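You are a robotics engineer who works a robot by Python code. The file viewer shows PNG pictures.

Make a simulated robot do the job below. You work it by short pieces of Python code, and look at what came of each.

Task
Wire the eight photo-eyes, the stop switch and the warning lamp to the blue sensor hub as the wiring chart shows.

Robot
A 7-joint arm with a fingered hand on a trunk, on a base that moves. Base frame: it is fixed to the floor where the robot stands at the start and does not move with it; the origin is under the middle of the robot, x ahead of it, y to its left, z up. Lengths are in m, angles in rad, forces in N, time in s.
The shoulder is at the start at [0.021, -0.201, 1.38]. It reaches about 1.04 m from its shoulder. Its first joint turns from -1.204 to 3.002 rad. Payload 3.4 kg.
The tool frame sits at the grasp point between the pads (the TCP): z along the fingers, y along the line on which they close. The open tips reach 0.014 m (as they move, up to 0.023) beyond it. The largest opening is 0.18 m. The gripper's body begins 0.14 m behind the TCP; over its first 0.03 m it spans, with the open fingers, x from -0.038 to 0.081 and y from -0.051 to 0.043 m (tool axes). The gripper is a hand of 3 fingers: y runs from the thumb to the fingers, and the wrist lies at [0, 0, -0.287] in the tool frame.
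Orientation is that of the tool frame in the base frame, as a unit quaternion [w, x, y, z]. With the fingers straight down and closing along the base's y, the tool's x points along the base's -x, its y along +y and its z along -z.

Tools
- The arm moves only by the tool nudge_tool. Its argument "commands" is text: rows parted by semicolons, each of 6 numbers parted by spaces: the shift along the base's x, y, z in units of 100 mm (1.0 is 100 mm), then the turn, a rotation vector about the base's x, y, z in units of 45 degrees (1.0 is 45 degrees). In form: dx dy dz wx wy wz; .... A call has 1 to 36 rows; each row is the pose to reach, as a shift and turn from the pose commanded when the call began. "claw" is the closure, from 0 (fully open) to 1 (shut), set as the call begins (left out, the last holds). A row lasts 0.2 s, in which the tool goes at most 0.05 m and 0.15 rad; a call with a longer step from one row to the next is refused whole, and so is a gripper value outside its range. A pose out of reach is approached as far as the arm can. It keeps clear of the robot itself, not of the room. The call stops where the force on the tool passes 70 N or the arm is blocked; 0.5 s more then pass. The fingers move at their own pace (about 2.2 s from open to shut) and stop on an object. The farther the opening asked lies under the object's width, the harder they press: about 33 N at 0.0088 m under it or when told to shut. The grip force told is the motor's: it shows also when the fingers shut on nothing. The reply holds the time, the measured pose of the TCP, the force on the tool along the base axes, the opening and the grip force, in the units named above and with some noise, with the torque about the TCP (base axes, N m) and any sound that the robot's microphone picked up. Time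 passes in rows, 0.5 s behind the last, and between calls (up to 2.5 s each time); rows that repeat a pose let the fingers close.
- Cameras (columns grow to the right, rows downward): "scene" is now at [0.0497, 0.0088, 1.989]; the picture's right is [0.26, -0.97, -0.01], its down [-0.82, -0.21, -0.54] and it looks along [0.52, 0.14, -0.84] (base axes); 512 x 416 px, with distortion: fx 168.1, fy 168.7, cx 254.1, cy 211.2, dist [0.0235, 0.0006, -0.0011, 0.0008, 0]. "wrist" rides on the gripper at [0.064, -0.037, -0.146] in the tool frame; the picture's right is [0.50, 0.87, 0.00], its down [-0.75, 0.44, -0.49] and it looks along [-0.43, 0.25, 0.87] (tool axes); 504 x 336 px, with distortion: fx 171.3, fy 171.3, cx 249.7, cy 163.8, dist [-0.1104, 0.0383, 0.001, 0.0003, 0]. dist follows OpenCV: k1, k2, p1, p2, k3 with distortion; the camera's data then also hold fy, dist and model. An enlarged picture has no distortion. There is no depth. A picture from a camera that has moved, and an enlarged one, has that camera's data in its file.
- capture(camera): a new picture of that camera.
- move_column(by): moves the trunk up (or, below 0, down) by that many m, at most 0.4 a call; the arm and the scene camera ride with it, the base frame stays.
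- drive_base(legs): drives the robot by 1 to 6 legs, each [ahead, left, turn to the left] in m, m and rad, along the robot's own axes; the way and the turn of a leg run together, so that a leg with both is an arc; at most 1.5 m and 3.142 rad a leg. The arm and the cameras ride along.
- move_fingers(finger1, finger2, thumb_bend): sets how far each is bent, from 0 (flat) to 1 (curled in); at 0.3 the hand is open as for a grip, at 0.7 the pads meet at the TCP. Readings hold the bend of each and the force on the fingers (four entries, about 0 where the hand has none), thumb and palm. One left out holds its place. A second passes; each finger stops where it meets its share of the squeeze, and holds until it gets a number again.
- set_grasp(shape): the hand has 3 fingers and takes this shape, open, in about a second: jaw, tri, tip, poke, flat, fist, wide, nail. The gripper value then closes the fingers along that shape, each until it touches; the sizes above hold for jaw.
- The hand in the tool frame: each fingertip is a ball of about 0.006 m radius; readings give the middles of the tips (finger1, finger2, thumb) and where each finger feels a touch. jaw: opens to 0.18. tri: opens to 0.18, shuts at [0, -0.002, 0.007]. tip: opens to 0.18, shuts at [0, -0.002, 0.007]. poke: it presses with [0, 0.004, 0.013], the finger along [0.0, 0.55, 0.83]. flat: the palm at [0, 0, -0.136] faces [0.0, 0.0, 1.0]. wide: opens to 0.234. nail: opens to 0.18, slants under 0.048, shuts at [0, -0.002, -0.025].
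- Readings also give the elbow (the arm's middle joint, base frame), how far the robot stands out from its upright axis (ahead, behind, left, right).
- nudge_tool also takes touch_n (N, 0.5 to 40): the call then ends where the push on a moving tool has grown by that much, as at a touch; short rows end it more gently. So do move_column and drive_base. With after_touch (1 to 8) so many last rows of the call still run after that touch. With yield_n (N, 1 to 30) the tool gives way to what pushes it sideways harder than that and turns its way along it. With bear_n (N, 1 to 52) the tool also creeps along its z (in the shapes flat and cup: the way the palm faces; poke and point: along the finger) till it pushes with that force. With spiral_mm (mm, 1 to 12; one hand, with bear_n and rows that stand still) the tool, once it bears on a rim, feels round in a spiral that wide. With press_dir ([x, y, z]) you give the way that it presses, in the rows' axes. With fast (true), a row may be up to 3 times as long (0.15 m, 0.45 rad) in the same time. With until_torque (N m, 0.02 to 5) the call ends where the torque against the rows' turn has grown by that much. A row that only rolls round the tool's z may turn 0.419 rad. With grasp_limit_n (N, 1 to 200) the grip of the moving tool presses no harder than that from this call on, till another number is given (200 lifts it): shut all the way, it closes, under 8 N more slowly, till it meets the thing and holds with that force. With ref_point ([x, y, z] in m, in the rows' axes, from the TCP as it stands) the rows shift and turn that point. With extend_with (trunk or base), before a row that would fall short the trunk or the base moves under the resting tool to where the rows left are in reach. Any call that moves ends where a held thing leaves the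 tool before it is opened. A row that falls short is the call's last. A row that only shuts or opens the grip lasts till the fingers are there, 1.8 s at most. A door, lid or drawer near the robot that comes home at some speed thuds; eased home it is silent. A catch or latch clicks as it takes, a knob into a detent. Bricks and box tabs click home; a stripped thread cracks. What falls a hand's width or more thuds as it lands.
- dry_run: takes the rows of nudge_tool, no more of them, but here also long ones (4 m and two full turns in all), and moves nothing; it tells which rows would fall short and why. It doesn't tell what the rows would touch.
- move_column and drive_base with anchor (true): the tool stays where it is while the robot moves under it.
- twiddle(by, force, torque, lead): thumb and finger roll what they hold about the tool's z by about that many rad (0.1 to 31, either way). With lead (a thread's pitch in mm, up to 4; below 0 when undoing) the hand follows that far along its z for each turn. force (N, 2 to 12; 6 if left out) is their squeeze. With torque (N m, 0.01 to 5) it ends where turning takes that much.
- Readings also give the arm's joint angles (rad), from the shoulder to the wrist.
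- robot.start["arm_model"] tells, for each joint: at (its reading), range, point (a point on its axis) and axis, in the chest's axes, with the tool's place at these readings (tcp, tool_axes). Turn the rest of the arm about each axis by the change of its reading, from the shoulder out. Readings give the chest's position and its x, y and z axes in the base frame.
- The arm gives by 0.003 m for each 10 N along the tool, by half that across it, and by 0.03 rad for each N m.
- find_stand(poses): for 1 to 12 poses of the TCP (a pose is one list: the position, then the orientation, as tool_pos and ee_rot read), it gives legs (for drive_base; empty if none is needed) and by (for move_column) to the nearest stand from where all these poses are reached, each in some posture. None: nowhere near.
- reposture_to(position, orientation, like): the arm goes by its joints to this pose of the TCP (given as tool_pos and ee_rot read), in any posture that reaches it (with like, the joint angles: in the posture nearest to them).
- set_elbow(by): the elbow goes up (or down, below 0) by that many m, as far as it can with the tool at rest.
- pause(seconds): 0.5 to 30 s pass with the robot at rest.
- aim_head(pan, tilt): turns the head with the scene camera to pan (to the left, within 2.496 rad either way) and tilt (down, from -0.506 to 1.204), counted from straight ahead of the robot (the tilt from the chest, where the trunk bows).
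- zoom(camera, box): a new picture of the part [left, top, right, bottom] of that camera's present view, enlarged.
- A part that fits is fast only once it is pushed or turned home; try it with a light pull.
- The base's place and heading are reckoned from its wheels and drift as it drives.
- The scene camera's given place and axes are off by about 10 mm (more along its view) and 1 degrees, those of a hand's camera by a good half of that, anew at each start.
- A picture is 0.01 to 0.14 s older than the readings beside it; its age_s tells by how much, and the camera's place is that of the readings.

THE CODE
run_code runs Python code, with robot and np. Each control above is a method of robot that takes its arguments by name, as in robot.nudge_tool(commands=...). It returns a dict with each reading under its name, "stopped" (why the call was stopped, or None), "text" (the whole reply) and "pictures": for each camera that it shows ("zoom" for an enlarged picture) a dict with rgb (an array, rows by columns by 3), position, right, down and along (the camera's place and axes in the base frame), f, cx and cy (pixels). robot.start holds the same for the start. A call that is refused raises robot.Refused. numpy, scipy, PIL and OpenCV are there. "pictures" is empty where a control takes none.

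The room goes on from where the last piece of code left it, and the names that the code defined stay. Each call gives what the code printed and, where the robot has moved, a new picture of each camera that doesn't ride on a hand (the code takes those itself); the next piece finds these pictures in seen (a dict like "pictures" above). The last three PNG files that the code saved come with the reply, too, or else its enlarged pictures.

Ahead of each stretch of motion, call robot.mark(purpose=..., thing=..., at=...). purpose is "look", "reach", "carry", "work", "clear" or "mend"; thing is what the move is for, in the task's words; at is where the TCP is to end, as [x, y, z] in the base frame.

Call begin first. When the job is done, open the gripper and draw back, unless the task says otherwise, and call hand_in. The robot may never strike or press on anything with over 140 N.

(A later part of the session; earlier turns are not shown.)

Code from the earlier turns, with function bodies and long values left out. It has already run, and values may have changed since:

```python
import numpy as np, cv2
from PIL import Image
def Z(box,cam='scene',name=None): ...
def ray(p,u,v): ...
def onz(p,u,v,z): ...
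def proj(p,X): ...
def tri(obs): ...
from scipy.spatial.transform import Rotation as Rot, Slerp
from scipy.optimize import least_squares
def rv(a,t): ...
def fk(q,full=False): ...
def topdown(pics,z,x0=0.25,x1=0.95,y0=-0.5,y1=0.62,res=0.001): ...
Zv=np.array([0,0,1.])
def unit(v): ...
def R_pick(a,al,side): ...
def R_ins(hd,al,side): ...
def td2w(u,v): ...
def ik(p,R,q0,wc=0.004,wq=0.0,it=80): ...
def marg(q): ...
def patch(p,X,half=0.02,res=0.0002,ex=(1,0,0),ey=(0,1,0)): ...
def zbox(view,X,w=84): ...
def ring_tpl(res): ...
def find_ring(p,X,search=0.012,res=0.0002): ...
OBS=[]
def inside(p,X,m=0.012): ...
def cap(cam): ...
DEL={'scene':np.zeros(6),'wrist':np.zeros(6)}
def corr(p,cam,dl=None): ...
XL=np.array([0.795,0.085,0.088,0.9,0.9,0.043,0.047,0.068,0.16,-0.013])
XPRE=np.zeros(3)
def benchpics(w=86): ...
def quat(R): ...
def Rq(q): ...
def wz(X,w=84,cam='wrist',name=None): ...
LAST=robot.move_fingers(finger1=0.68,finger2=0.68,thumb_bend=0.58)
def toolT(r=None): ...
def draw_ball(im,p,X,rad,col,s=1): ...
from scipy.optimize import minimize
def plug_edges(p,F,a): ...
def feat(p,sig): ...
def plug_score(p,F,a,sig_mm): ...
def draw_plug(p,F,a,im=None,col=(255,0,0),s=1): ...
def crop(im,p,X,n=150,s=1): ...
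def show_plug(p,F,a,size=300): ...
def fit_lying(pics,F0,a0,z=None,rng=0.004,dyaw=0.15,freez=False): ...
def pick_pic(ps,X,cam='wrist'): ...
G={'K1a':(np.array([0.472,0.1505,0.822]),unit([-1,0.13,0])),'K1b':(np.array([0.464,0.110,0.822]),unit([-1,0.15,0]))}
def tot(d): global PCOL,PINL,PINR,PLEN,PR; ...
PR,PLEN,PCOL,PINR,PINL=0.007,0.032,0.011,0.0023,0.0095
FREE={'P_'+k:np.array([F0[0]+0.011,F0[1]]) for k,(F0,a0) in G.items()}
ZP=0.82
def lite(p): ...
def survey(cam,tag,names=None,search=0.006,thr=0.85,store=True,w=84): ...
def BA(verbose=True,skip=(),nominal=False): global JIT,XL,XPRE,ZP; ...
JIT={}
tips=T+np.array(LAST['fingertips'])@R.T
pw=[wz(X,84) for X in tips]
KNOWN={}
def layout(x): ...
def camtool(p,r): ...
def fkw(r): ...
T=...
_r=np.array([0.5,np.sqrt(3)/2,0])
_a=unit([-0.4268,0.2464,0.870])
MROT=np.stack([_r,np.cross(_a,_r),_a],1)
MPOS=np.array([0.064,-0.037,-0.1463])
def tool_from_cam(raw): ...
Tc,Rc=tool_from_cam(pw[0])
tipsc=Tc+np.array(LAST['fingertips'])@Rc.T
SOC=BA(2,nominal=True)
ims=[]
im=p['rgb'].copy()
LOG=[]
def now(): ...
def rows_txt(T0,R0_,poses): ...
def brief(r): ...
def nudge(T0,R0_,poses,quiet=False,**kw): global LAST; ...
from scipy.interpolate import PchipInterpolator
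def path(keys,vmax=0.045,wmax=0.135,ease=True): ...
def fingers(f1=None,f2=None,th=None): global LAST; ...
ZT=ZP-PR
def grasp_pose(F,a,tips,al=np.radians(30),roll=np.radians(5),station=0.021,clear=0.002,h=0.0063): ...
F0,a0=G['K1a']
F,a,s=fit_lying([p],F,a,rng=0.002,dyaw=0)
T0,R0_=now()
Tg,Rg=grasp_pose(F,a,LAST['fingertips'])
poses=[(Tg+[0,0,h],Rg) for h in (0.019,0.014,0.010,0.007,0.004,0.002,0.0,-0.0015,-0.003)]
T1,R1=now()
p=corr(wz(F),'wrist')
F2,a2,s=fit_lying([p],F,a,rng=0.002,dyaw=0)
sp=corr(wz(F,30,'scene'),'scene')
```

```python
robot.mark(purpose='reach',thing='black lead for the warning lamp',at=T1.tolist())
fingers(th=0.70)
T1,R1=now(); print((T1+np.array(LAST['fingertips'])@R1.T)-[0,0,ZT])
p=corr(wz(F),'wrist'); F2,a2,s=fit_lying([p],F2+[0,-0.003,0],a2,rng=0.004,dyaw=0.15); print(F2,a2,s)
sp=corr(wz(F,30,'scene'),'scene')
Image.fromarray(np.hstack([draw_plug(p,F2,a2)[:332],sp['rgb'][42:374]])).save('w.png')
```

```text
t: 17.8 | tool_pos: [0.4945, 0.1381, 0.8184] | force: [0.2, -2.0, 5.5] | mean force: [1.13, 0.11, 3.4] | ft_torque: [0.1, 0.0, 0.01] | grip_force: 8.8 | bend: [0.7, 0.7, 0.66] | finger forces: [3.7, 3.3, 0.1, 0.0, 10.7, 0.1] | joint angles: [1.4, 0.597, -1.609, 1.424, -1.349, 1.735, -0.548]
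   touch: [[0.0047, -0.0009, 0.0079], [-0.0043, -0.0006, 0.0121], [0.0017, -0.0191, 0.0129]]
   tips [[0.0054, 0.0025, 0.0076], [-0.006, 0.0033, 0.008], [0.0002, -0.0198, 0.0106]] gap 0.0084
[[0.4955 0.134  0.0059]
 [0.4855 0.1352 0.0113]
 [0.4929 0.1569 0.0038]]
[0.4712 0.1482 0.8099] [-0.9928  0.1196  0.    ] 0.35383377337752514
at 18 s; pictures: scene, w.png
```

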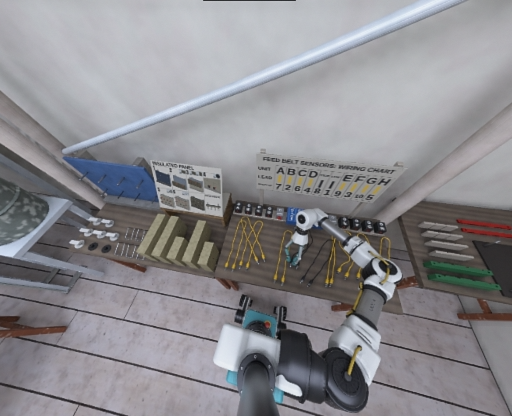

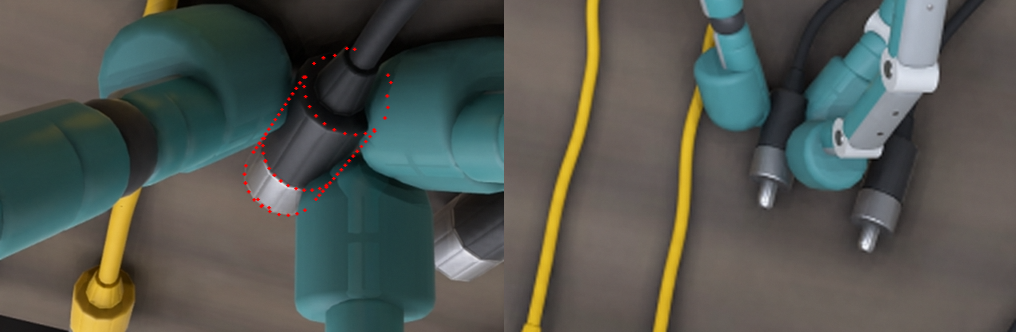

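```python
def fit_held(pics,F0,a0,T,R,tips=None,depth_sd=0.002,coarse=True):
    """5-dof fit; pics are corrected pictures"""
    e1=unit(np.cross(a0,R[:,1])); e2=np.cross(a0,e1); M0=F0-a0*0.016
    vdir=unit(M0-pics[0]['position']); u1=unit(np.cross(vdir,a0)); u2=np.cross(vdir,u1)
    def pose(x):
        a=unit(a0+0.05*(x[3]*e1+x[4]*e2)); return M0+1e-3*(x[0]*u1+x[1]*u2+2*x[2]*vdir)+a*0.016,a
    def sc(x,sg):
        F,a=pose(x); c=-np.mean([plug_score(p,F,a,sg) for p in pics])
        if len(pics)==1: c+=0.004*(2e-3*x[2]/depth_sd)**2
        return c
    starts=[np.zeros(5)]
    if coarse:
        c=[np.array([i,j,0,k,l],float) for i in (-2,0,2) for j in (-3,-1.5,0,1.5,3) for k in (-4,-2,0,2,4) for l in (-2,0,2)]
        c.sort(key=lambda x:sc(x,0.9)); starts+=c[:3]
    best=[]
    for x in starts:
        for sg in (0.7,0.3):
            r=minimize(sc,x,args=(sg,),method='Nelder-Mead',options=dict(initial_simplex=np.vstack([x,x+np.eye(5)*sg]),xatol=0.04,fatol=3e-4)); x=r.x
        best.append((r.fun,x))
    f,x=min(best,key=lambda t:t[0]); return (*pose(x),-f)
def held_report(Ft,at,tips):
    d=np.array(tips)-Ft; st=-(d@at); rad=np.linalg.norm(d+st[:,None]*at,axis=1)
    print('   in hand F',Ft,'a',at,'tilt',np.degrees(np.arcsin(at[2])).round(1),'stations',(st*1000).round(1),'radii',(rad*1000).round(1))
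Ft,at=R1.T@(F2-T1),R1.T@a2; held_report(Ft,at,LAST['fingertips'])
robot.mark(purpose='carry',thing='black lead for the warning lamp',at=(T1+[0,0,0.04]).tolist())
nudge(T1,R1,[(T1+[0,0,h],R1) for h in (0.005,0.013,0.025,0.04)])
print(LAST['fingertips'])
T,R=now(); p=corr(wz(T+R@Ft),'wrist'); F,a,s=fit_held([p],T+R@Ft,R@at,T,R); print(s); Ft,at=R.T@(F-T),R.T@a; held_report(Ft,at,LAST['fingertips'])
sp=corr(wz(F,30,'scene'),'scene')
Image.fromarray(np.hstack([draw_plug(p,F,a)[:332],draw_plug(sp,F,a)[42:374]])).save('w.png')
```

```text
in hand F [-0.0182 -0.0077  0.019 ] a [-0.8622  0.031   0.5056] tilt 30.4 stations [25.8 15.8 20.5] radii [11.2 12.  11.7]
t: 19.3 | tool_pos: [0.4934, 0.1386, 0.8561] | force: [0.5, 0.4, 0.0] | ft_torque: [0.04, 0.01, -0.04] | grip_force: 4.5 | bend: [0.7, 0.7, 0.66] | finger forces: [3.1, 2.5, 0.0, 0.0, 4.4, 0.0] | joint angles: [1.464, 0.607, -1.606, 1.464, -1.3, 1.773, -0.513]
   touch: [[0.0044, -0.0021, 0.0062], [-0.0049, -0.0012, 0.012], [0.0011, -0.0168, 0.0109]]
   joints allow a turn about the tool's z of: [3.84, -2.443]
[[0.0048, 0.002, 0.0073], [-0.0061, 0.0022, 0.0069], [0.0007, -0.0205, 0.0106]]
0.4100300955923295
   in hand F [-0.0181 -0.0076  0.0202] a [-0.842   0.1077  0.5286] tilt 31.9 stations [25.  16.1 22.3] radii [12.5 12.6 10.7]
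at 19 s; pictures: scene, w.png
```

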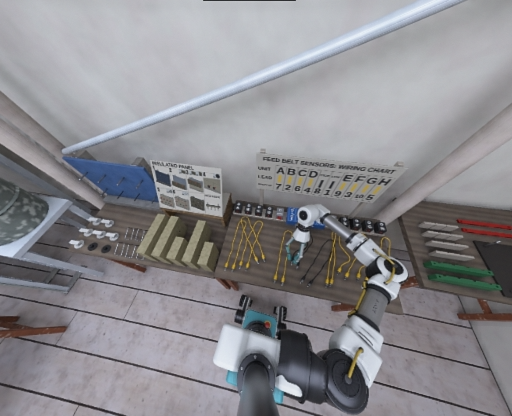

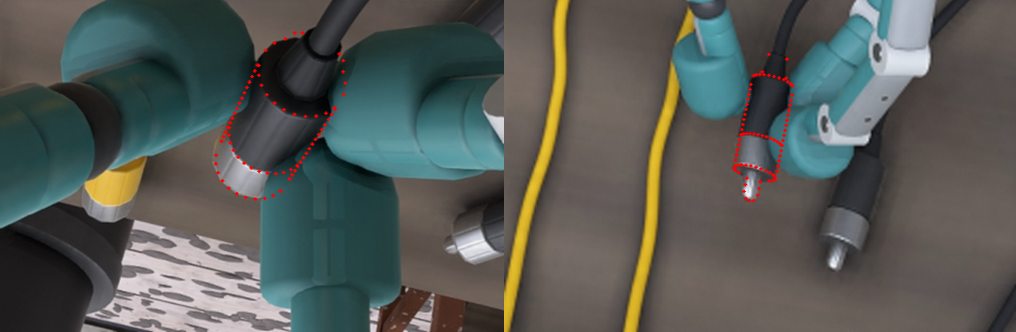

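```python
def look_held(Ft,at,both=True,show=True,coarse=False):
    T,R=now(); p=corr(wz(T+R@(Ft-at*0.012)),'wrist'); F,a,s=fit_held([p],T+R@Ft,R@at,T,R,coarse=coarse)
    Ft,at=R.T@(F-T),R.T@a; held_report(Ft,at,LAST['fingertips']); print('   score',round(s,2))
    sp=corr(wz(F-a*0.012,30,'scene'),'scene')
    if show: Image.fromarray(np.hstack([draw_plug(p,F,a)[:332],draw_plug(sp,F,a)[42:374]])).save('w.png')
    return Ft,at,T,R,p,sp
robot.mark(purpose='carry',thing='black lead for the warning lamp',at=T.tolist())
fingers(th=0.80)
Ft,at,T,R,p,sp=look_held(Ft,at,coarse=True)
```

```text
t: 20.5 | tool_pos: [0.4935, 0.1386, 0.8561] | force: [-0.1, 0.3, 0.5] | mean force: [0.02, 0.14, -0.44] | ft_torque: [-0.01, 0.0, 0.0] | grip_force: 0.1 | bend: [0.68, 0.68, 0.75] | finger forces: [0.0, 0.0, 0.1, 0.0, 0.0, 0.0] | joint angles: [1.464, 0.607, -1.606, 1.463, -1.3, 1.773, -0.513]
   tips [[0.0072, 0.0062, 0.0087], [-0.0082, 0.006, 0.0097], [0.0002, 0.002, 0.0023]] gap 0.0003
   in hand F [-0.019  -0.0051  0.0206] a [-0.7746  0.0757  0.6279] tilt 38.9 stations [27.  14.4 25.9] radii [15.2 12.3  9.3]
   score 0.31
at 21 s; pictures: scene, w.png
```

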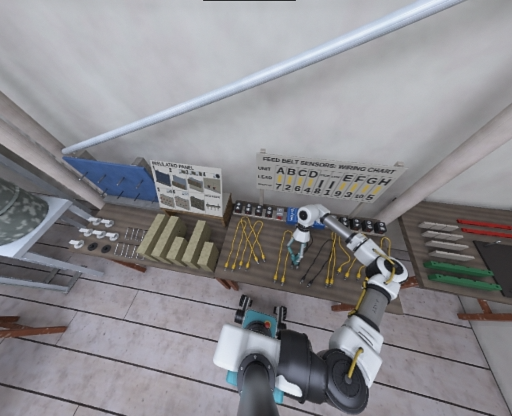

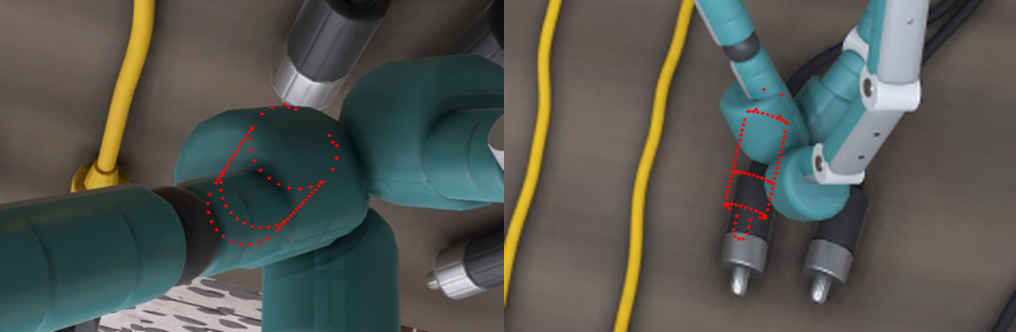

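```python
robot.mark(purpose='mend',thing='black lead for the warning lamp',at=[0.49,0.13,0.817])
fingers(0.70,0.70,0.61)
ZP=0.8092; ZT=ZP-PR
sp=corr(wz([0.47,0.13,ZP],30,'scene'),'scene')
p=corr(wz([0.48,0.13,ZP],100),'wrist')
Fa,aa,s=fit_lying([sp],np.array([0.468,0.136,ZP]),unit([-1,0.1,0]),rng=0.008); print(Fa,aa,s)
Fa,aa,s=fit_lying([p],Fa,aa,rng=0.004,dyaw=0); print(Fa,aa,s)
Fb,ab,s=fit_lying([sp],np.array([0.464,0.109,ZP]),unit([-1,0.15,0]),rng=0.004); print(Fb,ab,s)
Image.fromarray(np.hstack([draw_plug(p,Fa,aa)[:332],draw_plug(sp,Fb,ab,draw_plug(sp,Fa,aa))[42:374]])).save('w.png')
```

```text
t: 21.4 | tool_pos: [0.4935, 0.1386, 0.8561] | force: [-0.9, -0.7, 0.1] | mean force: [-0.08, 0.09, -0.06] | ft_torque: [0.03, 0.0, 0.0] | grip_force: 0.0 | bend: [0.7, 0.7, 0.61] | finger forces: [0.1, 0.0, 0.0, 0.0, 0.1, 0.0] | joint angles: [1.464, 0.607, -1.606, 1.463, -1.3, 1.773, -0.513]
   tips [[0.0063, 0.003, 0.0082], [-0.0057, 0.0034, 0.0085], [0.0006, -0.0255, 0.0066]] gap 0.0151
[0.4589 0.1383 0.8092] [-0.9997  0.0235  0.    ] 0.41479630434260223
[0.4572 0.1377 0.8092] [-0.9997  0.0245  0.    ] 0.4241651633914924
[0.4635 0.1105 0.8092] [-0.9892  0.1467  0.    ] 0.4075613396558879
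at 21 s; pictures: scene, w.png
```

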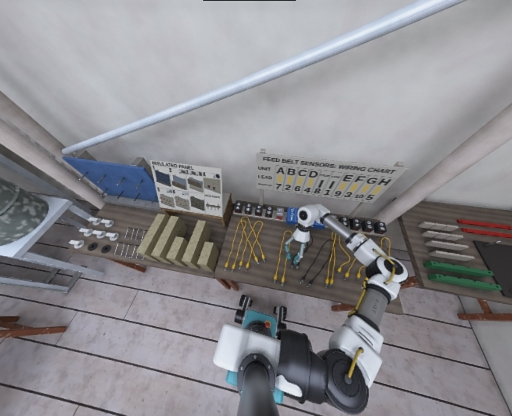

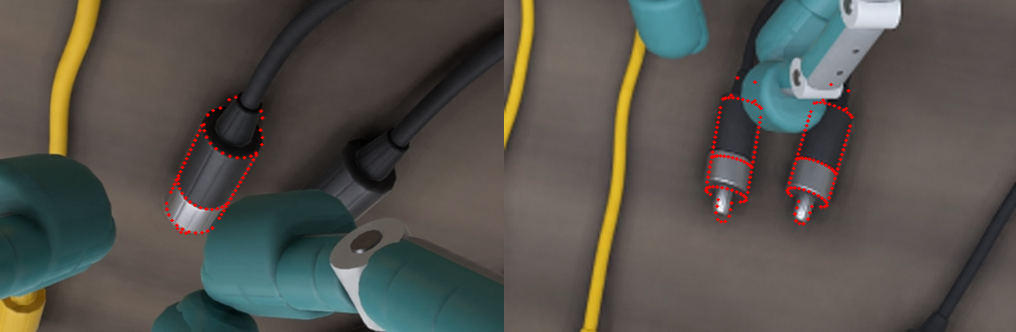

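```python
TIPS0=np.array([[0.0058,0.0033,0.007],[-0.0058,0.0033,0.007],[0,-0.0265,0.007]])
T0,R0_=now(); Tg,Rg=grasp_pose(Fa,aa,TIPS0,roll=np.radians(2),clear=0.001,h=0.0072); print(Tg,(Tg+TIPS0@Rg.T)-[0,0,ZT])
robot.mark(purpose='mend',thing='black lead for the warning lamp',at=Tg.tolist())
poses=[((T0+Tg+[0,0,0.022])/2,Slerp([0,1],Rot.from_matrix([R0_,Rg]))(0.5).as_matrix())]+[(Tg+[0,0,h],Rg) for h in (0.022,0.012,0.005,0.0015,0)]
nudge(T0,R0_,poses)
T1,R1=now(); print(T1-Tg)
p0=corr(wz(Fa),'wrist')
nudge(T1,R1,[(T1,R1)]*3,claw=1.0,grasp_limit_n=12); print(LAST['fingertips'],LAST['shape'])
p=corr(wz(Fa),'wrist'); sp=corr(wz(Fa,30,'scene'),'scene')
Image.fromarray(np.hstack([p0['rgb'][:332],p['rgb'][:332],sp['rgb'][42:374]])).save('w.png')
```

```text
[0.4814 0.1267 0.8182] [[0.4829 0.1231 0.0072]
 [0.4728 0.1235 0.013 ]
 [0.4786 0.1531 0.0091]]
t: 23.1 | tool_pos: [0.4814, 0.1283, 0.8183] | force: [-0.3, 0.5, -1.1] | ft_torque: [-0.01, -0.02, -0.01] | grip_force: 0.0 | bend: [0.7, 0.7, 0.61] | finger forces: [0.0, 0.0, 0.1, 0.0, 0.1, 0.0] | joint angles: [1.407, 0.634, -1.62, 1.492, -1.361, 1.724, -0.658]
   joints allow a turn about the tool's z of: [3.665, -2.269]
[-0.0002  0.0012 -0.0016]
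t: 24.5 | tool_pos: [0.4815, 0.1283, 0.8183] | force: [-0.1, 1.0, -0.9] | mean force: [-0.25, 0.11, 0.18] | ft_torque: [0.01, 0.02, 0.01] | grip_force: 12.1 | bend: [0.7, 0.71, 0.63] | finger forces: [0.1, 0.0, 0.0, 0.1, 10.8, 0.0] | joint angles: [1.407, 0.634, -1.62, 1.492, -1.361, 1.724, -0.658]
   touch: [-, -, [0.0004, -0.016, 0.0068]]
   joints allow a turn about the tool's z of: [3.665, -2.269]
[[0.0041, 0.0018, 0.008], [-0.0044, 0.0017, 0.0085], [-0.0007, -0.0188, 0.0058]] jaw
at 25 s; pictures: scene, w.png
```

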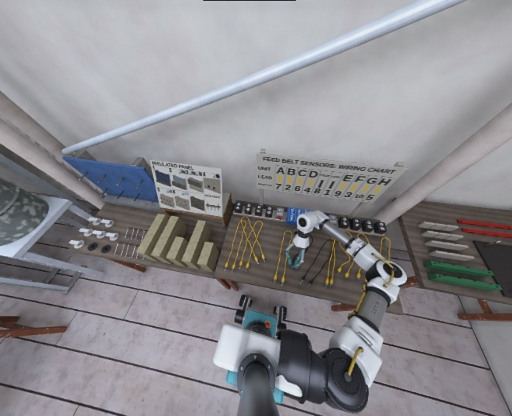

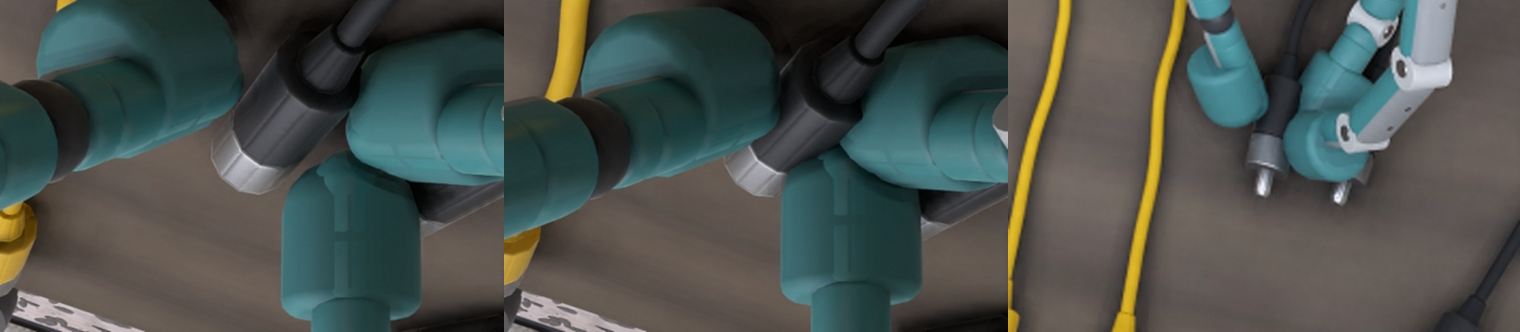

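```python
T1,R1=now(); Ft,at=R1.T@(Fa-T1),R1.T@aa
robot.mark(purpose='carry',thing='black lead for the warning lamp',at=(T1+[0,0,0.03]).tolist())
nudge(T1,R1,[(T1+[0,0,h],R1) for h in (0.005,0.015,0.03)]); print(LAST['fingertips'])
Ft,at,T,R,p,sp=look_held(Ft,at,coarse=True)
```

```text
t: 25.6 | tool_pos: [0.4797, 0.1285, 0.8475] | force: [-0.1, -0.5, -0.2] | ft_torque: [-0.03, 0.0, 0.02] | grip_force: 11.9 | bend: [0.7, 0.71, 0.63] | finger forces: [0.0, 0.0, 0.0, 0.1, 10.5, 0.1] | joint angles: [1.442, 0.642, -1.597, 1.524, -1.332, 1.765, -0.628]
   touch: [-, -, [0.0005, -0.0156, 0.0072]]
   joints allow a turn about the tool's z of: [3.665, -2.269]
[[0.0041, 0.0018, 0.008], [-0.0039, 0.0011, 0.0071], [-0.0007, -0.0188, 0.0058]]
   in hand F [-0.0163 -0.0103  0.0185] a [-0.8617 -0.0427  0.5056] tilt 30.4 stations [23.4 17.  19.5] radii [11.2 11.3  9.8]
   score 0.42
at 26 s; pictures: scene, w.png
```

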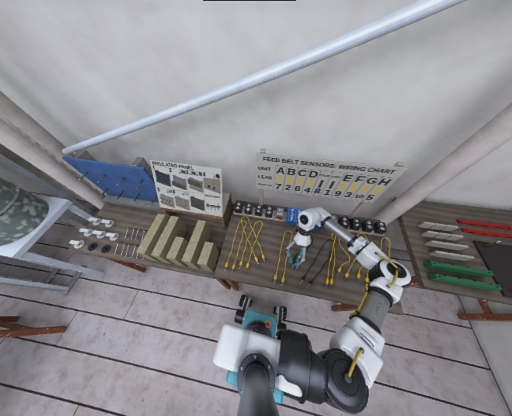

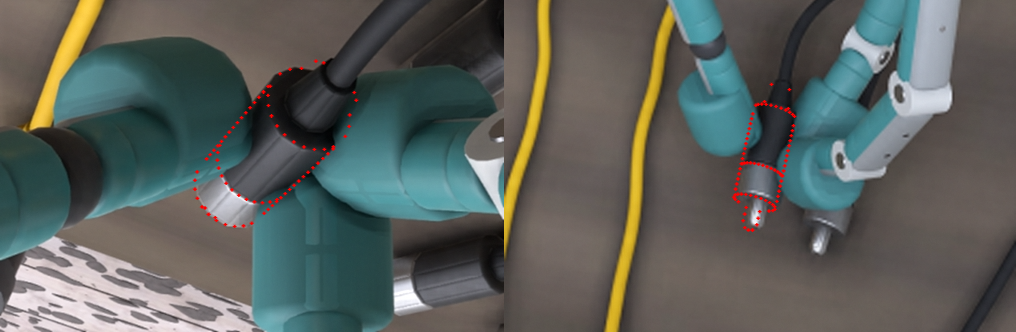

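```python
def ins_R(at,hd):
    zt=np.array([0,0,1.]); ht=unit(zt-(zt@at)*at); Bt=np.stack([at,ht,np.cross(at,ht)],1)
    h=np.array([np.cos(hd),np.sin(hd),0]); Bw=np.stack([-Zv,h,np.cross(-Zv,h)],1); return Bw@Bt.T
def ins_pose(Ft,at,S,hd,gap):
    R=ins_R(at,hd); return S+Zv*(gap+PINL)-R@Ft,R
def slerp(Ra,Rb,s): return Slerp([0,1],Rot.from_matrix([Ra,Rb]))(s).as_matrix()
def dry(T0,R0_,poses):
    r=robot.dry_run(commands=rows_txt(T0,R0_,poses)); print('dry:',r['text'][:600]); return r
T0,R0_=now(); hd=np.radians(35); Th,Rh=ins_pose(Ft,at,SOC['1'],hd,0.014)
mid=T0+(Th-T0)*0.3; mid[2]=0.945; pre=Th+(T0-Th)*0.12; pre[2]=0.95
poses=path([(T0,R0_),(mid,slerp(R0_,Rh,0.4)),(pre,slerp(R0_,Rh,0.93)),(Th,Rh)]); print(len(poses),Th)
dry(T0,R0_,poses)
```

```text
15 [0.8065 0.1847 0.9158]
dry: every row is in reach
fingertips at the last pose, as now bent (base frame): [[0.816, 0.189, 0.916], [0.812, 0.186, 0.91], [0.801, 0.203, 0.913]]
at 26 s; pictures: scene
```

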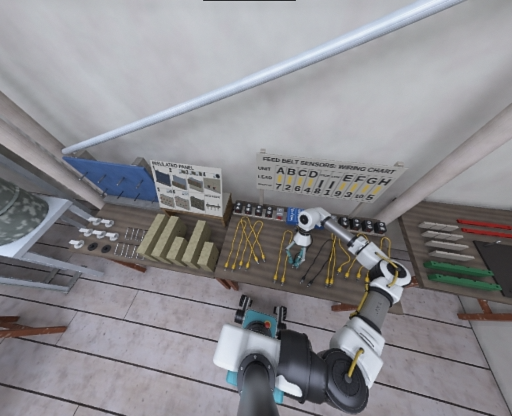

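```python
robot.mark(purpose='carry',thing='black lead to hub port 1',at=Th.tolist())
nudge(T0,R0_,poses); print(LAST['fingertips'])
Ft,at,T,R,p,sp=look_held(Ft,at,coarse=True)
o=survey('wrist','h1'); print({k:np.round((C-SOC[k])[:2]*1000,1).tolist() for k,(C,s) in o.items()})
v=cap('wrist'); s2=wz([0.7,0.13,0.87],90,'scene')
Image.fromarray(np.hstack([v['rgb'][:332],s2['rgb'][42:374]])).save('s.png')
```

```text
stopped: stopped in row 15: the held thing left the tool; the commanded pose is now the measured one | t: 29.2 | tool_pos: [0.7942, 0.183, 0.9279] | force: [1.0, 0.0, 0.3] | ft_torque: [0.01, 0.01, -0.02] | grip_force: 0.1 | bend: [0.7, 0.7, 0.67] | finger forces: [0.0, 0.0, 0.1, 0.0, 0.0, 0.0] | joint angles: [1.337, 0.864, -1.391, 1.663, -2.068, 0.557, -1.265]
   joints allow a turn about the tool's z of: [5.585, -3.142]
   stopped in row 15: the held thing left the tool; the commanded pose is now the measured one
[[0.0046, 0.0004, 0.009], [-0.0045, 0.0, 0.0085], [0.0003, -0.0125, 0.0074]]
   in hand F [-0.0175 -0.0078  0.0194] a [-0.7458  0.0559  0.6639] tilt 41.6 stations [22.9 16.5 21.5] radii [11.7  8.7  4.6]
   score 0.3
{'C': [-3.8, -4.9], 'D': [-4.1, -3.6], 'STOP': [-4.2, -2.5], '3': [-4.9, -0.2], '4': [-4.9, 0.2], '5': [-4.9, 0.6], '6': [-4.0, -1.5], '7': [-4.1, -0.7], '9': [-4.1, 0.2], '10': [-4.5, 0.7]}
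at 35 s; pictures: scene, w.png, s.png
```

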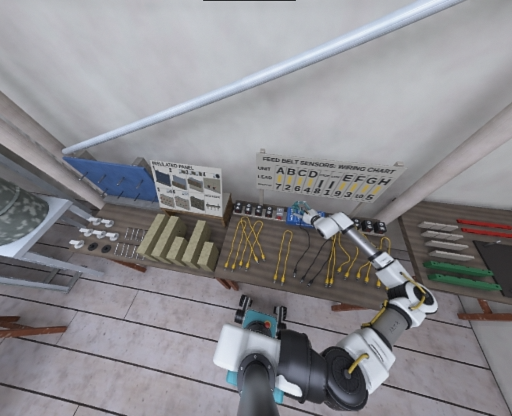

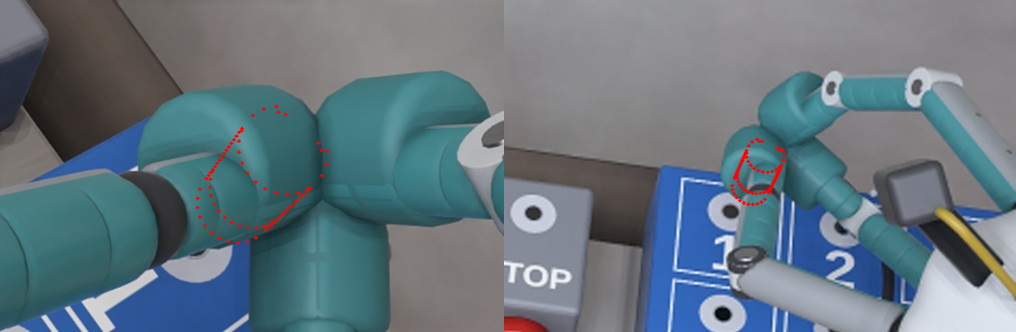

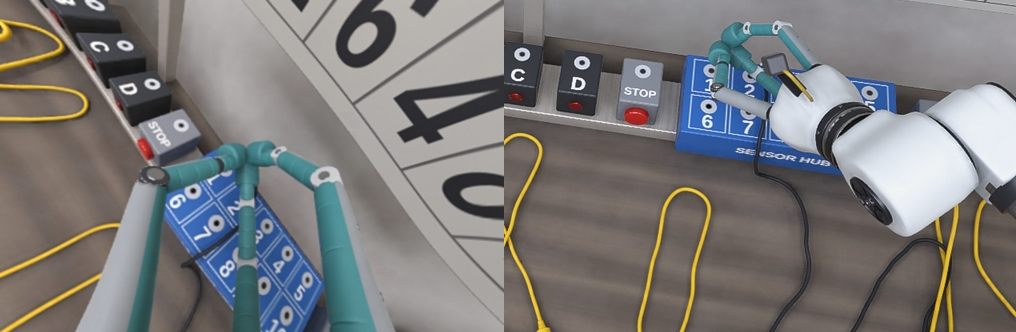

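```python
s1=wz([0.78,0.13,0.87],36,'scene'); s2=wz([0.6,0.12,0.82],86,'scene'); w1=wz([0.80,0.13,0.875],110); w2=wz([0.72,0.13,0.85],130)
Image.fromarray(np.vstack([np.hstack([s1['rgb'][:,:504],s2['rgb'][:,:504]]),np.hstack([w1['rgb'][:330],w2['rgb'][:330]])])).save('s.png')
print(LOG[-1])
```

```text
t: 29.2
tool_pos: [0.7942, 0.183, 0.9279]
ee_rot: [-0.134, 0.83, 0.279, 0.464]
force: [1.0, 0.0, 0.3]
ft_torque: [0.01, 0.01, -0.02]
finger_gap: 0.0
grip_force: 0.1
shape: jaw
bend: [0.7, 0.7, 0.67]
finger forces: [0.0, 0.0, 0.1, 0.0, 0.0, 0.0]
fingertips: [[0.0046, 0.0004, 0.009], [-0.0045, 0.0, 0.0085], [0.0003, -0.0125, 0.0074]]
joint angles: [1.337, 0.864, -1.391, 1.663, -2.068, 0.557, -1.265]
elbow: [0.3649, -0.2237, 1.1247]
joints allow a turn about the tool's z of: [5.585, -3.142]
trunk travel left (down, up): [-0.305, 0.237]
robot x, y, heading: [0.0563, 0.2467, 0.002]
stands out: [0.752, 0.275, 0.263, 0.556]
chest position: [0.083, 0.2422, 1.1991]
chest axes: [[0.9975, 0.0032, -0.0706], [-0.0029, 1.0, 0.0044], [0.0706, -0.0042, 0.9975]]
head pan, tilt: [0.258, 1.005]
stopped in row 15: the held thing left the tool; the commanded pose is now the measured one
at 35 s; pictures: s.png
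```

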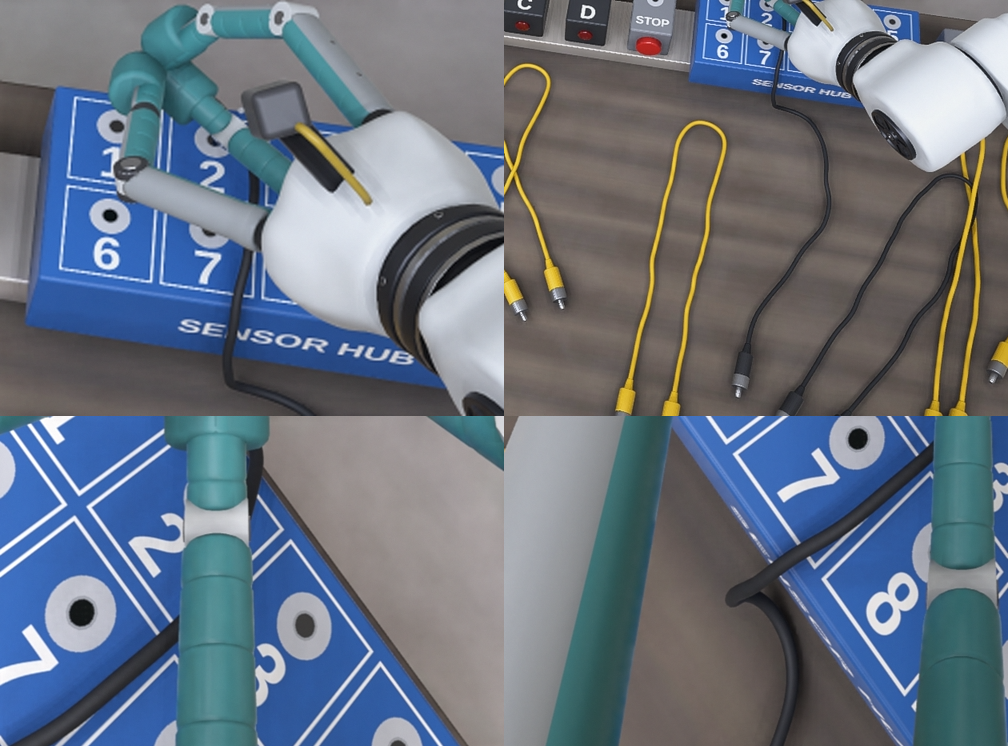

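```python
o=survey('scene','h1'); print(len(o))
import inspect
JS={'wrist':np.array([0.001,0.001,0.001,0.002,0.002,0.002]),'scene':np.array([0.0004,0.0004,0.0004,0.001,0.001,0.001])}
# the tips are tied to the camera itself, so they get their own tag without pose jitter
OBS=[(c_,('nub' if k[0]=='N' else t_),k,p_,u,v) for c_,t_,k,p_,u,v in OBS]
def BA(verbose=True,skip=(),nominal=True):
    global XL,XPRE,ZP_BA,JIT
    obs=[o for o in OBS if o[1] not in skip]; tags=sorted({(o[0],o[1]) for o in obs}); fn=list(FREE); nt=len(tags)
    groups={}
    for cam,tag,k,p,u,v in obs:
        g=groups.setdefault((cam,tag,p['f'],p['cx'],p['cy'],tuple(p['position'])),[p,[],[]]); g[1].append(k); g[2].append((u,v))
    def f(x,det=False):
        L=layout(x[:10]); D={'scene':x[10:16],'wrist':x[16:22]}; pre=x[22:25]; J={t:x[26+6*i:32+6*i] for i,t in enumerate(tags)}; R=[]
        for i,k in enumerate(fn): L[k]=np.r_[x[26+6*nt+2*i:28+6*nt+2*i],x[25]]
        for key,(p,ks,uv) in groups.items():
            cam,tag=key[:2]; X=np.array([L[k] for k in ks])
            if tag=='pre': X=X@rv(Zv,pre[2]).T+[pre[0],pre[1],0]
            q=corr(p,cam,D[cam]+J[(cam,tag)]); dist=np.linalg.norm(X-q['position'],axis=1)
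            sg=np.hypot(0.3*max(1,p['f']/1000),np.array([0.0002 if k[0]=='P' else 0.0006 if k[0]=='N' else 0.00008 for k in ks])*p['f']/dist)
            R.append(((proj(q,X)-uv)/sg[:,None]).ravel())
        R=np.concatenate(R)
        if det: return R
        pr=[x[10:13]/[0.006,0.006,0.012],x[13:16]/0.012,x[16:19]/[0.004,0.004,0.007],x[19:22]/0.007,pre/[0.01,0.01,0.02],[(x[3]-x[4])/0.0003]]
        if nominal: pr.append((x[5:10]-[0.044,0.048,0.07,0.165,-0.014])/0.00003)
        for t in tags: pr.append(J[t]/JS[t[0]]*(100 if t[1]=='nub' else 1))
        return np.concatenate([R]+pr)
    x0=np.r_[XL,DEL['scene'],DEL['wrist'],XPRE,ZP,np.concatenate([JIT.get(t,np.zeros(6)) for t in tags]),np.concatenate([FREE[k] for k in fn])]
    s=least_squares(f,x0,x_scale=0.01,loss='soft_l1',f_scale=2.0,max_nfev=15)
    XL=s.x[:10]; DEL['scene']=s.x[10:16]; DEL['wrist']=s.x[16:22]; XPRE=s.x[22:25]; ZP_BA=s.x[25]
    for i,k in enumerate(fn): FREE[k]=s.x[26+6*nt+2*i:28+6*nt+2*i]
    JIT={t:s.x[26+6*i:32+6*i] for i,t in enumerate(tags)}
    sd=np.sqrt(np.diag(np.linalg.inv(s.jac.T@s.jac)))
    if verbose:
        print('layout',XL[:5],'sd',sd[:5]); print('scene',DEL['scene'],sd[10:16]); print('wrist',DEL['wrist'],sd[16:22]); print('ZP',ZP_BA,sd[25],'rms',np.sqrt((f(s.x,True)**2).mean()))
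        if verbose>1:
            for t in tags: print('   ',t,(JIT[t]*1000).round(1))
    return layout(XL)
SOC=BA(2)
T,R=now(); print(T-np.array(LAST['tool_pos']))
C=np.array(LAST['chest axes']).T; ch=np.array(LAST['chest position']); qn=np.array(LAST['joint angles'])
for P in ([0.45,0.12,1.2],[0.42,0.12,1.3],[0.42,0.12,1.42],[0.35,0.15,1.38]):
    for nm,Rr in (('pick',R_pick([-1,0,0],np.radians(30),-1)),('half',slerp(R_pick([-1,0,0],np.radians(30),-1),R_ins(1.0,np.radians(30),-1),0.5)),('ins60',R_ins(1.0,np.radians(30),-1)),('ins90',R_ins(1.5,np.radians(30),-1))):
        q,e=ik(C.T@(np.array(P)-ch),C.T@Rr,[1.5,0.7,-1.6,1.5,-1.6,1.3,-0.9]); print(P,nm,'X' if e>2e-3 else ' ',q.round(2),round(marg(q),2))
```

```text
10
layout [0.813  0.1091 0.0816 0.8643 0.8644] sd [0.0006 0.0008 0.002  0.0012 0.0012]
scene [-0.0019 -0.0002  0.012  -0.0052 -0.0152  0.0064] [0.0012 0.0031 0.0011 0.0026 0.0013 0.0017]
wrist [ 0.0026 -0.0071  0.0076  0.0016 -0.0025  0.0092] [0.0004 0.0004 0.0009 0.0016 0.0015 0.0019]
ZP 0.8077186796615753 0.0009757555982456247 rms 0.2812006612894215
    ('scene', 'h1') [-0.   0.   0.  -0.2 -0.1 -0. ]
    ('scene', 'pre') [-0.1 -0.  -0.   0.2 -0.3 -0.1]
    ('scene', 's1') [ 0.  -0.  -0.   0.1  0.1  0.1]
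    ('scene', 's2') [ 0.  -0.   0.   0.1  0.2  0.1]
    ('scene', 's3') [-0.   0.   0.  -0.2 -0.1  0. ]
    ('wrist', 'h1') [ 0.4 -0.5 -0.1  0.8  0.2 -0.7]
    ('wrist', 'nub') [ 0.  0. -0. -0. -0.  0.]
    ('wrist', 'pre') [-0.3 -0.2  0.2  0.1 -0.4  0.6]
    ('wrist', 's1') [ 0.  -0.5 -0.2  0.9  0.4  0.5]
    ('wrist', 's2') [ 0.4  0.3  0.4 -0.6 -0.3  1.5]
    ('wrist', 's3') [-0.8 -0.4  0.1 -0.5 -0.1 -1.5]
[ 0.0013  0.0002 -0.001 ]
[0.45, 0.12, 1.2] pick   [ 2.38  0.61 -2.09  1.52 -0.61  1.94 -0.75] 0.07
[0.45, 0.12, 1.2] half   [ 2.27  1.05 -1.57  1.98 -1.    1.6  -1.  ] 0.41
[0.45, 0.12, 1.2] ins60   [ 1.75  1.67 -1.24  2.36 -0.97  0.87 -1.89] 0.15
[0.45, 0.12, 1.2] ins90   [ 0.8   1.17 -0.22  2.03 -0.89  1.4  -2.24] 0.48
[0.42, 0.12, 1.3] pick X [ 2.53  0.57 -2.09  1.43 -0.48  2.01 -0.73] 0.0
[0.42, 0.12, 1.3] half   [ 2.45  0.96 -1.55  1.82 -0.85  1.75 -0.98] 0.26
[0.42, 0.12, 1.3] ins60   [ 1.64  1.52 -0.76  2.24 -0.91  1.13 -1.65] 0.28
[0.42, 0.12, 1.3] ins90   [ 1.32  1.26 -0.56  1.98 -0.71  1.39 -2.14] 0.53
[0.42, 0.12, 1.42] pick X [ 2.65  0.33 -2.22  0.9  -0.36  2.01 -0.91] 0.0
[0.42, 0.12, 1.42] half   [ 2.65  0.79 -1.64  1.46 -0.74  1.92 -1.08] 0.09
[0.42, 0.12, 1.42] ins60   [ 2.13  1.24 -0.97  1.94 -0.91  1.38 -1.5 ] 0.58
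[0.42, 0.12, 1.42] ins90   [ 1.97  1.16 -1.02  1.73 -0.59  1.48 -2.06] 0.52
[0.35, 0.15, 1.38] pick X [ 2.58  0.53 -1.89  1.41 -0.33  2.01 -0.48] 0.0
[0.35, 0.15, 1.38] half   [ 2.58  0.84 -1.45  1.73 -0.7   1.85 -0.82] 0.16
[0.35, 0.15, 1.38] ins60   [ 2.06  1.29 -0.8   2.16 -0.89  1.34 -1.3 ] 0.35
[0.35, 0.15, 1.38] ins90   [ 1.82  1.25 -0.84  2.01 -0.58  1.36 -1.93] 0.51
at 35 s; pictures: 278_zoom.png, 279_zoom.png, 280_zoom.png
```

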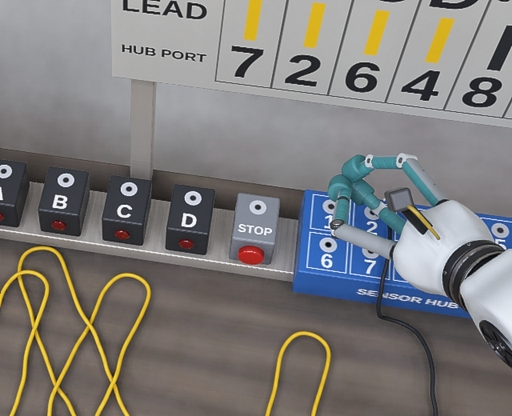

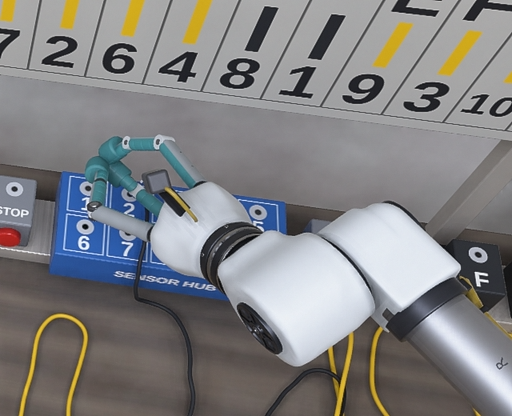

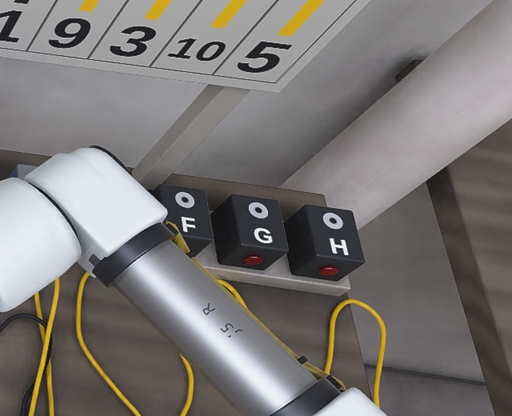

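```python
ZP=0.8078; ZT=ZP-PR
sp=corr(wz([0.47,0.11,ZP],30,'scene'),'scene'); Fb,ab,s=fit_lying([sp],np.array([0.463,0.110,ZP]),unit([-1,0.15,0]),rng=0.006); print(Fb,ab,s)
Tg,Rg=grasp_pose(Fb,ab,TIPS0,roll=np.radians(5),clear=0.0015,h=0.006)
robot.mark(purpose='mend',thing='black lead for the warning lamp',at=Tg.tolist())
fingers(0.70,0.70,0.61)
T0,R0_=now(); Te=Tg+[0,0,0.025]
m1=T0+(Te-T0)*0.15; m1[2]=0.95; m2=T0+(Te-T0)*0.7; m2[2]=0.92
nudge(T0,R0_,path([(T0,R0_),(m1,slerp(R0_,Rg,0.1)),(m2,slerp(R0_,Rg,0.7)),(Te,Rg)]))
p=corr(wz(Fb),'wrist'); Fb,ab,s=fit_lying([p],Fb,ab,rng=0.004,dyaw=0); print(Fb,ab,s)
s1=wz([0.82,0.13,0.85],36,'scene')
Image.fromarray(np.hstack([draw_plug(p,Fb,ab)[:332],s1['rgb'][42:374]])).save('w.png')
```

```text
[0.4611 0.1119 0.8078] [-0.9899  0.1416  0.    ] 0.13992599088728147
t: 36.4 | tool_pos: [0.795, 0.1827, 0.9279] | force: [0.4, -0.2, 0.0] | mean force: [0.02, 0.26, 0.25] | ft_torque: [-0.01, 0.0, 0.01] | grip_force: 0.0 | bend: [0.7, 0.7, 0.61] | finger forces: [0.0, 0.1, 0.1, 0.1, 0.1, 0.0] | joint angles: [1.339, 0.862, -1.393, 1.662, -2.063, 0.559, -1.267]
   tips [[0.0057, 0.0028, 0.0068], [-0.0061, 0.0036, 0.0082], [0.0002, -0.0259, 0.0075]] gap 0.0142
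t: 40.2 | tool_pos: [0.4822, 0.0974, 0.842] | force: [0.1, -0.1, -0.2] | ft_torque: [0.02, -0.01, 0.02] | grip_force: 0.0 | bend: [0.7, 0.7, 0.61] | finger forces: [0.1, 0.0, 0.0, 0.0, 0.1, 0.1] | joint angles: [1.417, 0.705, -1.576, 1.515, -1.347, 1.782, -0.571]
   joints allow a turn about the tool's z of: [3.665, -2.443]
[0.4571 0.1147 0.8078] [-0.9866  0.1633  0.    ] 0.17655695274311412
at 40 s; pictures: scene, w.png
```

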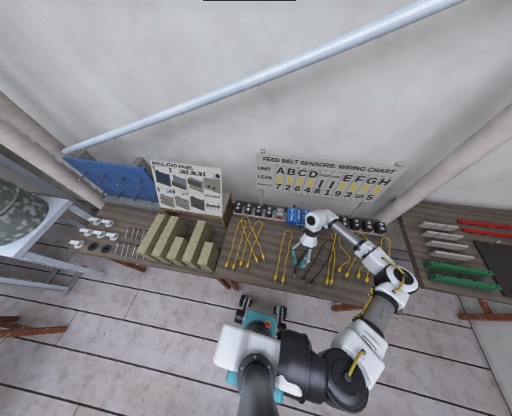

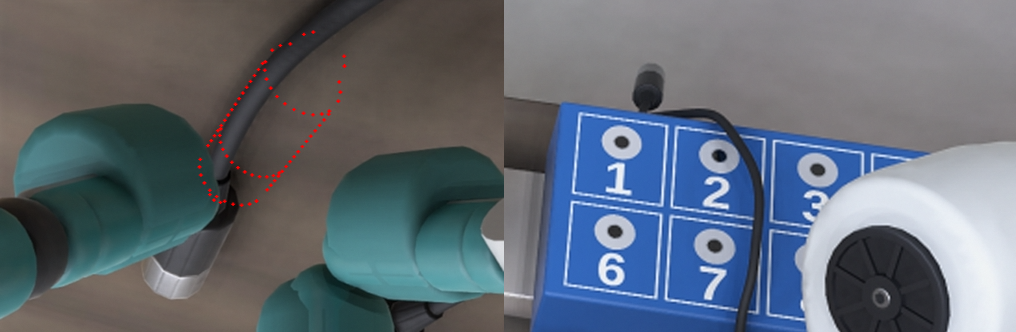

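```python
sp=corr(wz([0.43,0.12,ZP],30,'scene'),'scene'); s1=wz([0.87,0.18,0.79],20,'scene')
p=corr(wz([0.44,0.125,ZP]),'wrist')
X=onz(corr(wz(Fb),'wrist'),178,272,ZP); print(X)
Fb,ab,s=fit_lying([sp],X+[-0.004,0,0],unit([-1,0.15,0]),rng=0.008,dyaw=0.3); print(Fb,ab,s)
Image.fromarray(np.hstack([draw_plug(p,Fb,ab)[:332],draw_plug(sp,Fb,ab)[42:374],s1['rgb'][42:374]])).save('w.png')
```

```text
[0.4076 0.1233 0.8078]
[0.4147 0.119  0.8078] [-0.9996  0.0268  0.    ] 0.43025042877573555
at 40 s; pictures: w.png
```

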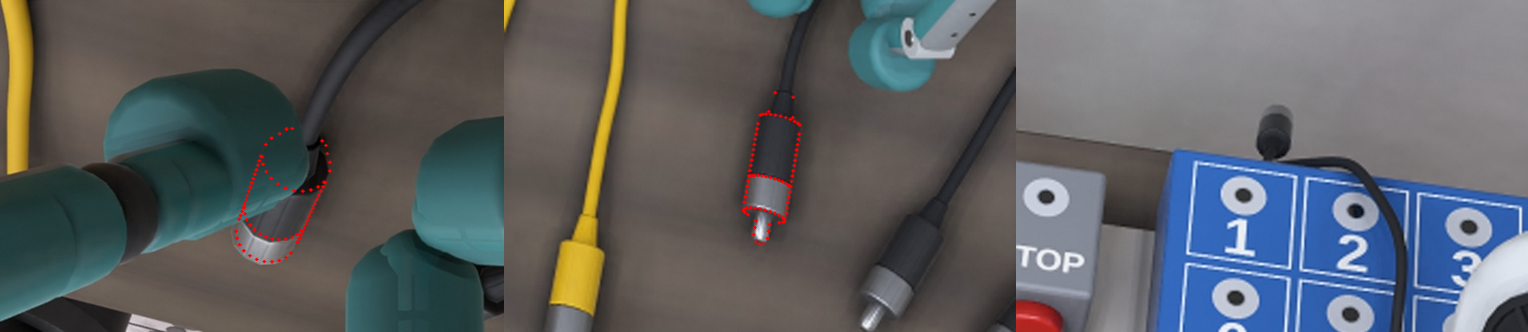

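```python
ROLL=np.radians(3.5)
def descend(F,a,al=np.radians(30),clear=0.0015):
    p=corr(wz(F-a*0.012),'wrist'); F2,a2,s=fit_lying([p],F,a,rng=0.004,dyaw=0); print('wrist fit',F2,a2,round(s,2),'shift',((F2-F)*1000).round(1))
    if s<0.3: Image.fromarray(draw_plug(p,F2,a2)).save('w.png'); raise RuntimeError('poor fit')
    T0,R0_=tool_from_cam(cap('wrist')); Tg,Rg=grasp_pose(F2,a2,TIPS0,al=al,roll=ROLL,clear=clear,h=0.006)
    hs=[h for h in (0.020,0.015,0.010,0.006,0.003,0.0015,0.0,-0.001,-0.002,-0.003) if h<T0[2]-Tg[2]-0.002]
    nudge(T0,R0_,[(Tg+[0,0,h],Rg) for h in hs],touch_n=2.0)
    T1,R1=now(); print('   off',((T1-Tg)*1000).round(1))
    return F2,a2,T1,R1
Tg,Rg=grasp_pose(Fb,ab,TIPS0,roll=ROLL,clear=0.0015,h=0.006)
robot.mark(purpose='mend',thing='black lead for the warning lamp',at=Tg.tolist())
T0,R0_=now(); nudge(T0,R0_,path([(T0,R0_),(Tg+[0,0,0.022],Rg)],vmax=0.03))
Fb,ab,T1,R1=descend(Fb,ab)
fingers(th=0.70)
T1,R1=now(); Ft,at=R1.T@(Fb-T1),R1.T@ab; Ft[1]+=0.002
Ft,at,T,R,p,sp=look_held(Ft,at,coarse=True)
```

```text
t: 41.2 | tool_pos: [0.4396, 0.1063, 0.8385] | force: [0.8, 0.6, 0.3] | ft_torque: [0.02, 0.03, 0.01] | grip_force: 0.1 | bend: [0.7, 0.7, 0.61] | finger forces: [0.1, 0.0, 0.1, 0.0, 0.0, 0.0] | joint angles: [1.396, 0.728, -1.578, 1.67, -1.37, 1.761, -0.557]
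   joints allow a turn about the tool's z of: [3.665, -2.443]
wrist fit [0.4138 0.1195 0.8078] [-0.9993  0.0367  0.    ] 0.46 shift [-0.9  0.5  0. ]
stopped: stopped in row 9: the force on the tool changed by as much as was asked; the commanded pose now lies on the row's line, as far along as the tool got | t: 43.5 | tool_pos: [0.4367, 0.1097, 0.8159] | force: [0.7, 0.1, 0.7] | ft_torque: [0.0, 0.01, -0.02] | grip_force: 1.4 | bend: [0.7, 0.7, 0.61] | finger forces: [1.6, 0.0, 0.0, 0.0, 0.3, 0.0] | joint angles: [1.363, 0.723, -1.588, 1.656, -1.396, 1.73, -0.564]
   touch: [[0.0031, 0.0012, 0.0118], -, -]
   joints allow a turn about the tool's z of: [3.665, -2.443]
   stopped in row 9: the force on the tool changed by as much as was asked; the commanded pose now lies on the row's line, as far along as the tool got
   off [-0.1 -0.3  0.4]
t: 44.9 | tool_pos: [0.4387, 0.1109, 0.8179] | force: [0.1, 1.3, 5.2] | mean force: [0.3, 0.97, 3.7] | ft_torque: [0.13, 0.01, 0.0] | grip_force: 5.5 | bend: [0.7, 0.7, 0.67] | finger forces: [2.6, 0.0, 0.0, 0.0, 7.9, 0.0] | joint angles: [1.363, 0.723, -1.585, 1.655, -1.393, 1.73, -0.567]
   touch: [[0.0043, 0.0001, 0.0085], -, [0.0033, -0.0207, 0.015]]
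   tips [[0.0052, 0.0042, 0.0081], [-0.0067, 0.0029, 0.0067], [0.0006, -0.02, 0.0101]] gap 0.0097
   in hand F [-0.0167 -0.0067  0.0203] a [-0.8666  0.09    0.4908] tilt 29.4 stations [24.  14.5 21.3] radii [13.1 12.9 11.5]
   score 0.38
at 45 s; pictures: scene, w.png
```

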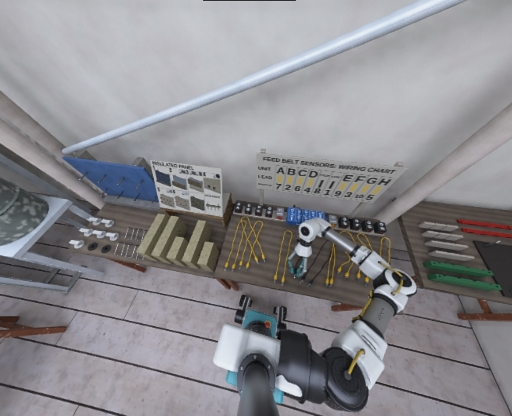

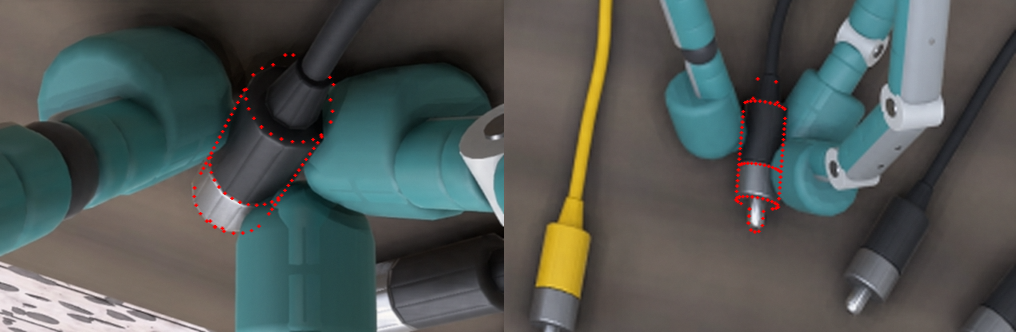

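```python
T1,R1=now()
robot.mark(purpose='mend',thing='black lead for the warning lamp',at=(T1+[0,0,0.03]).tolist())
nudge(T1,R1,[(T1+[0,0,h],R1) for h in (0.005,0.013,0.023,0.033)]); print(LAST['fingertips'])
Ft,at,T,R,p,sp=look_held(Ft,at,coarse=True)
```

```text
t: 46.4 | tool_pos: [0.4369, 0.1085, 0.8492] | force: [0.4, -0.6, -0.5] | ft_torque: [-0.02, 0.0, -0.01] | grip_force: 2.4 | bend: [0.68, 0.7, 0.69] | finger forces: [1.3, 0.9, 0.0, 0.0, 2.0, 0.0] | joint angles: [1.401, 0.73, -1.562, 1.679, -1.353, 1.778, -0.536]
   touch: [[0.0078, -0.001, 0.0083], [-0.0059, 0.0008, 0.0152], [0.0016, -0.0144, 0.0129]]
   joints allow a turn about the tool's z of: [3.665, -2.443]
[[0.0094, 0.0048, 0.0075], [-0.0054, 0.0047, 0.0081], [-0.0007, -0.0184, 0.0118]]
   in hand F [-0.0115 -0.004   0.0247] a [-0.7307  0.2231  0.6453] tilt 40.2 stations [24.4 13.2 19.4] radii [14.6 14.6 10.7]
   score 0.38
at 47 s; pictures: scene, w.png
```

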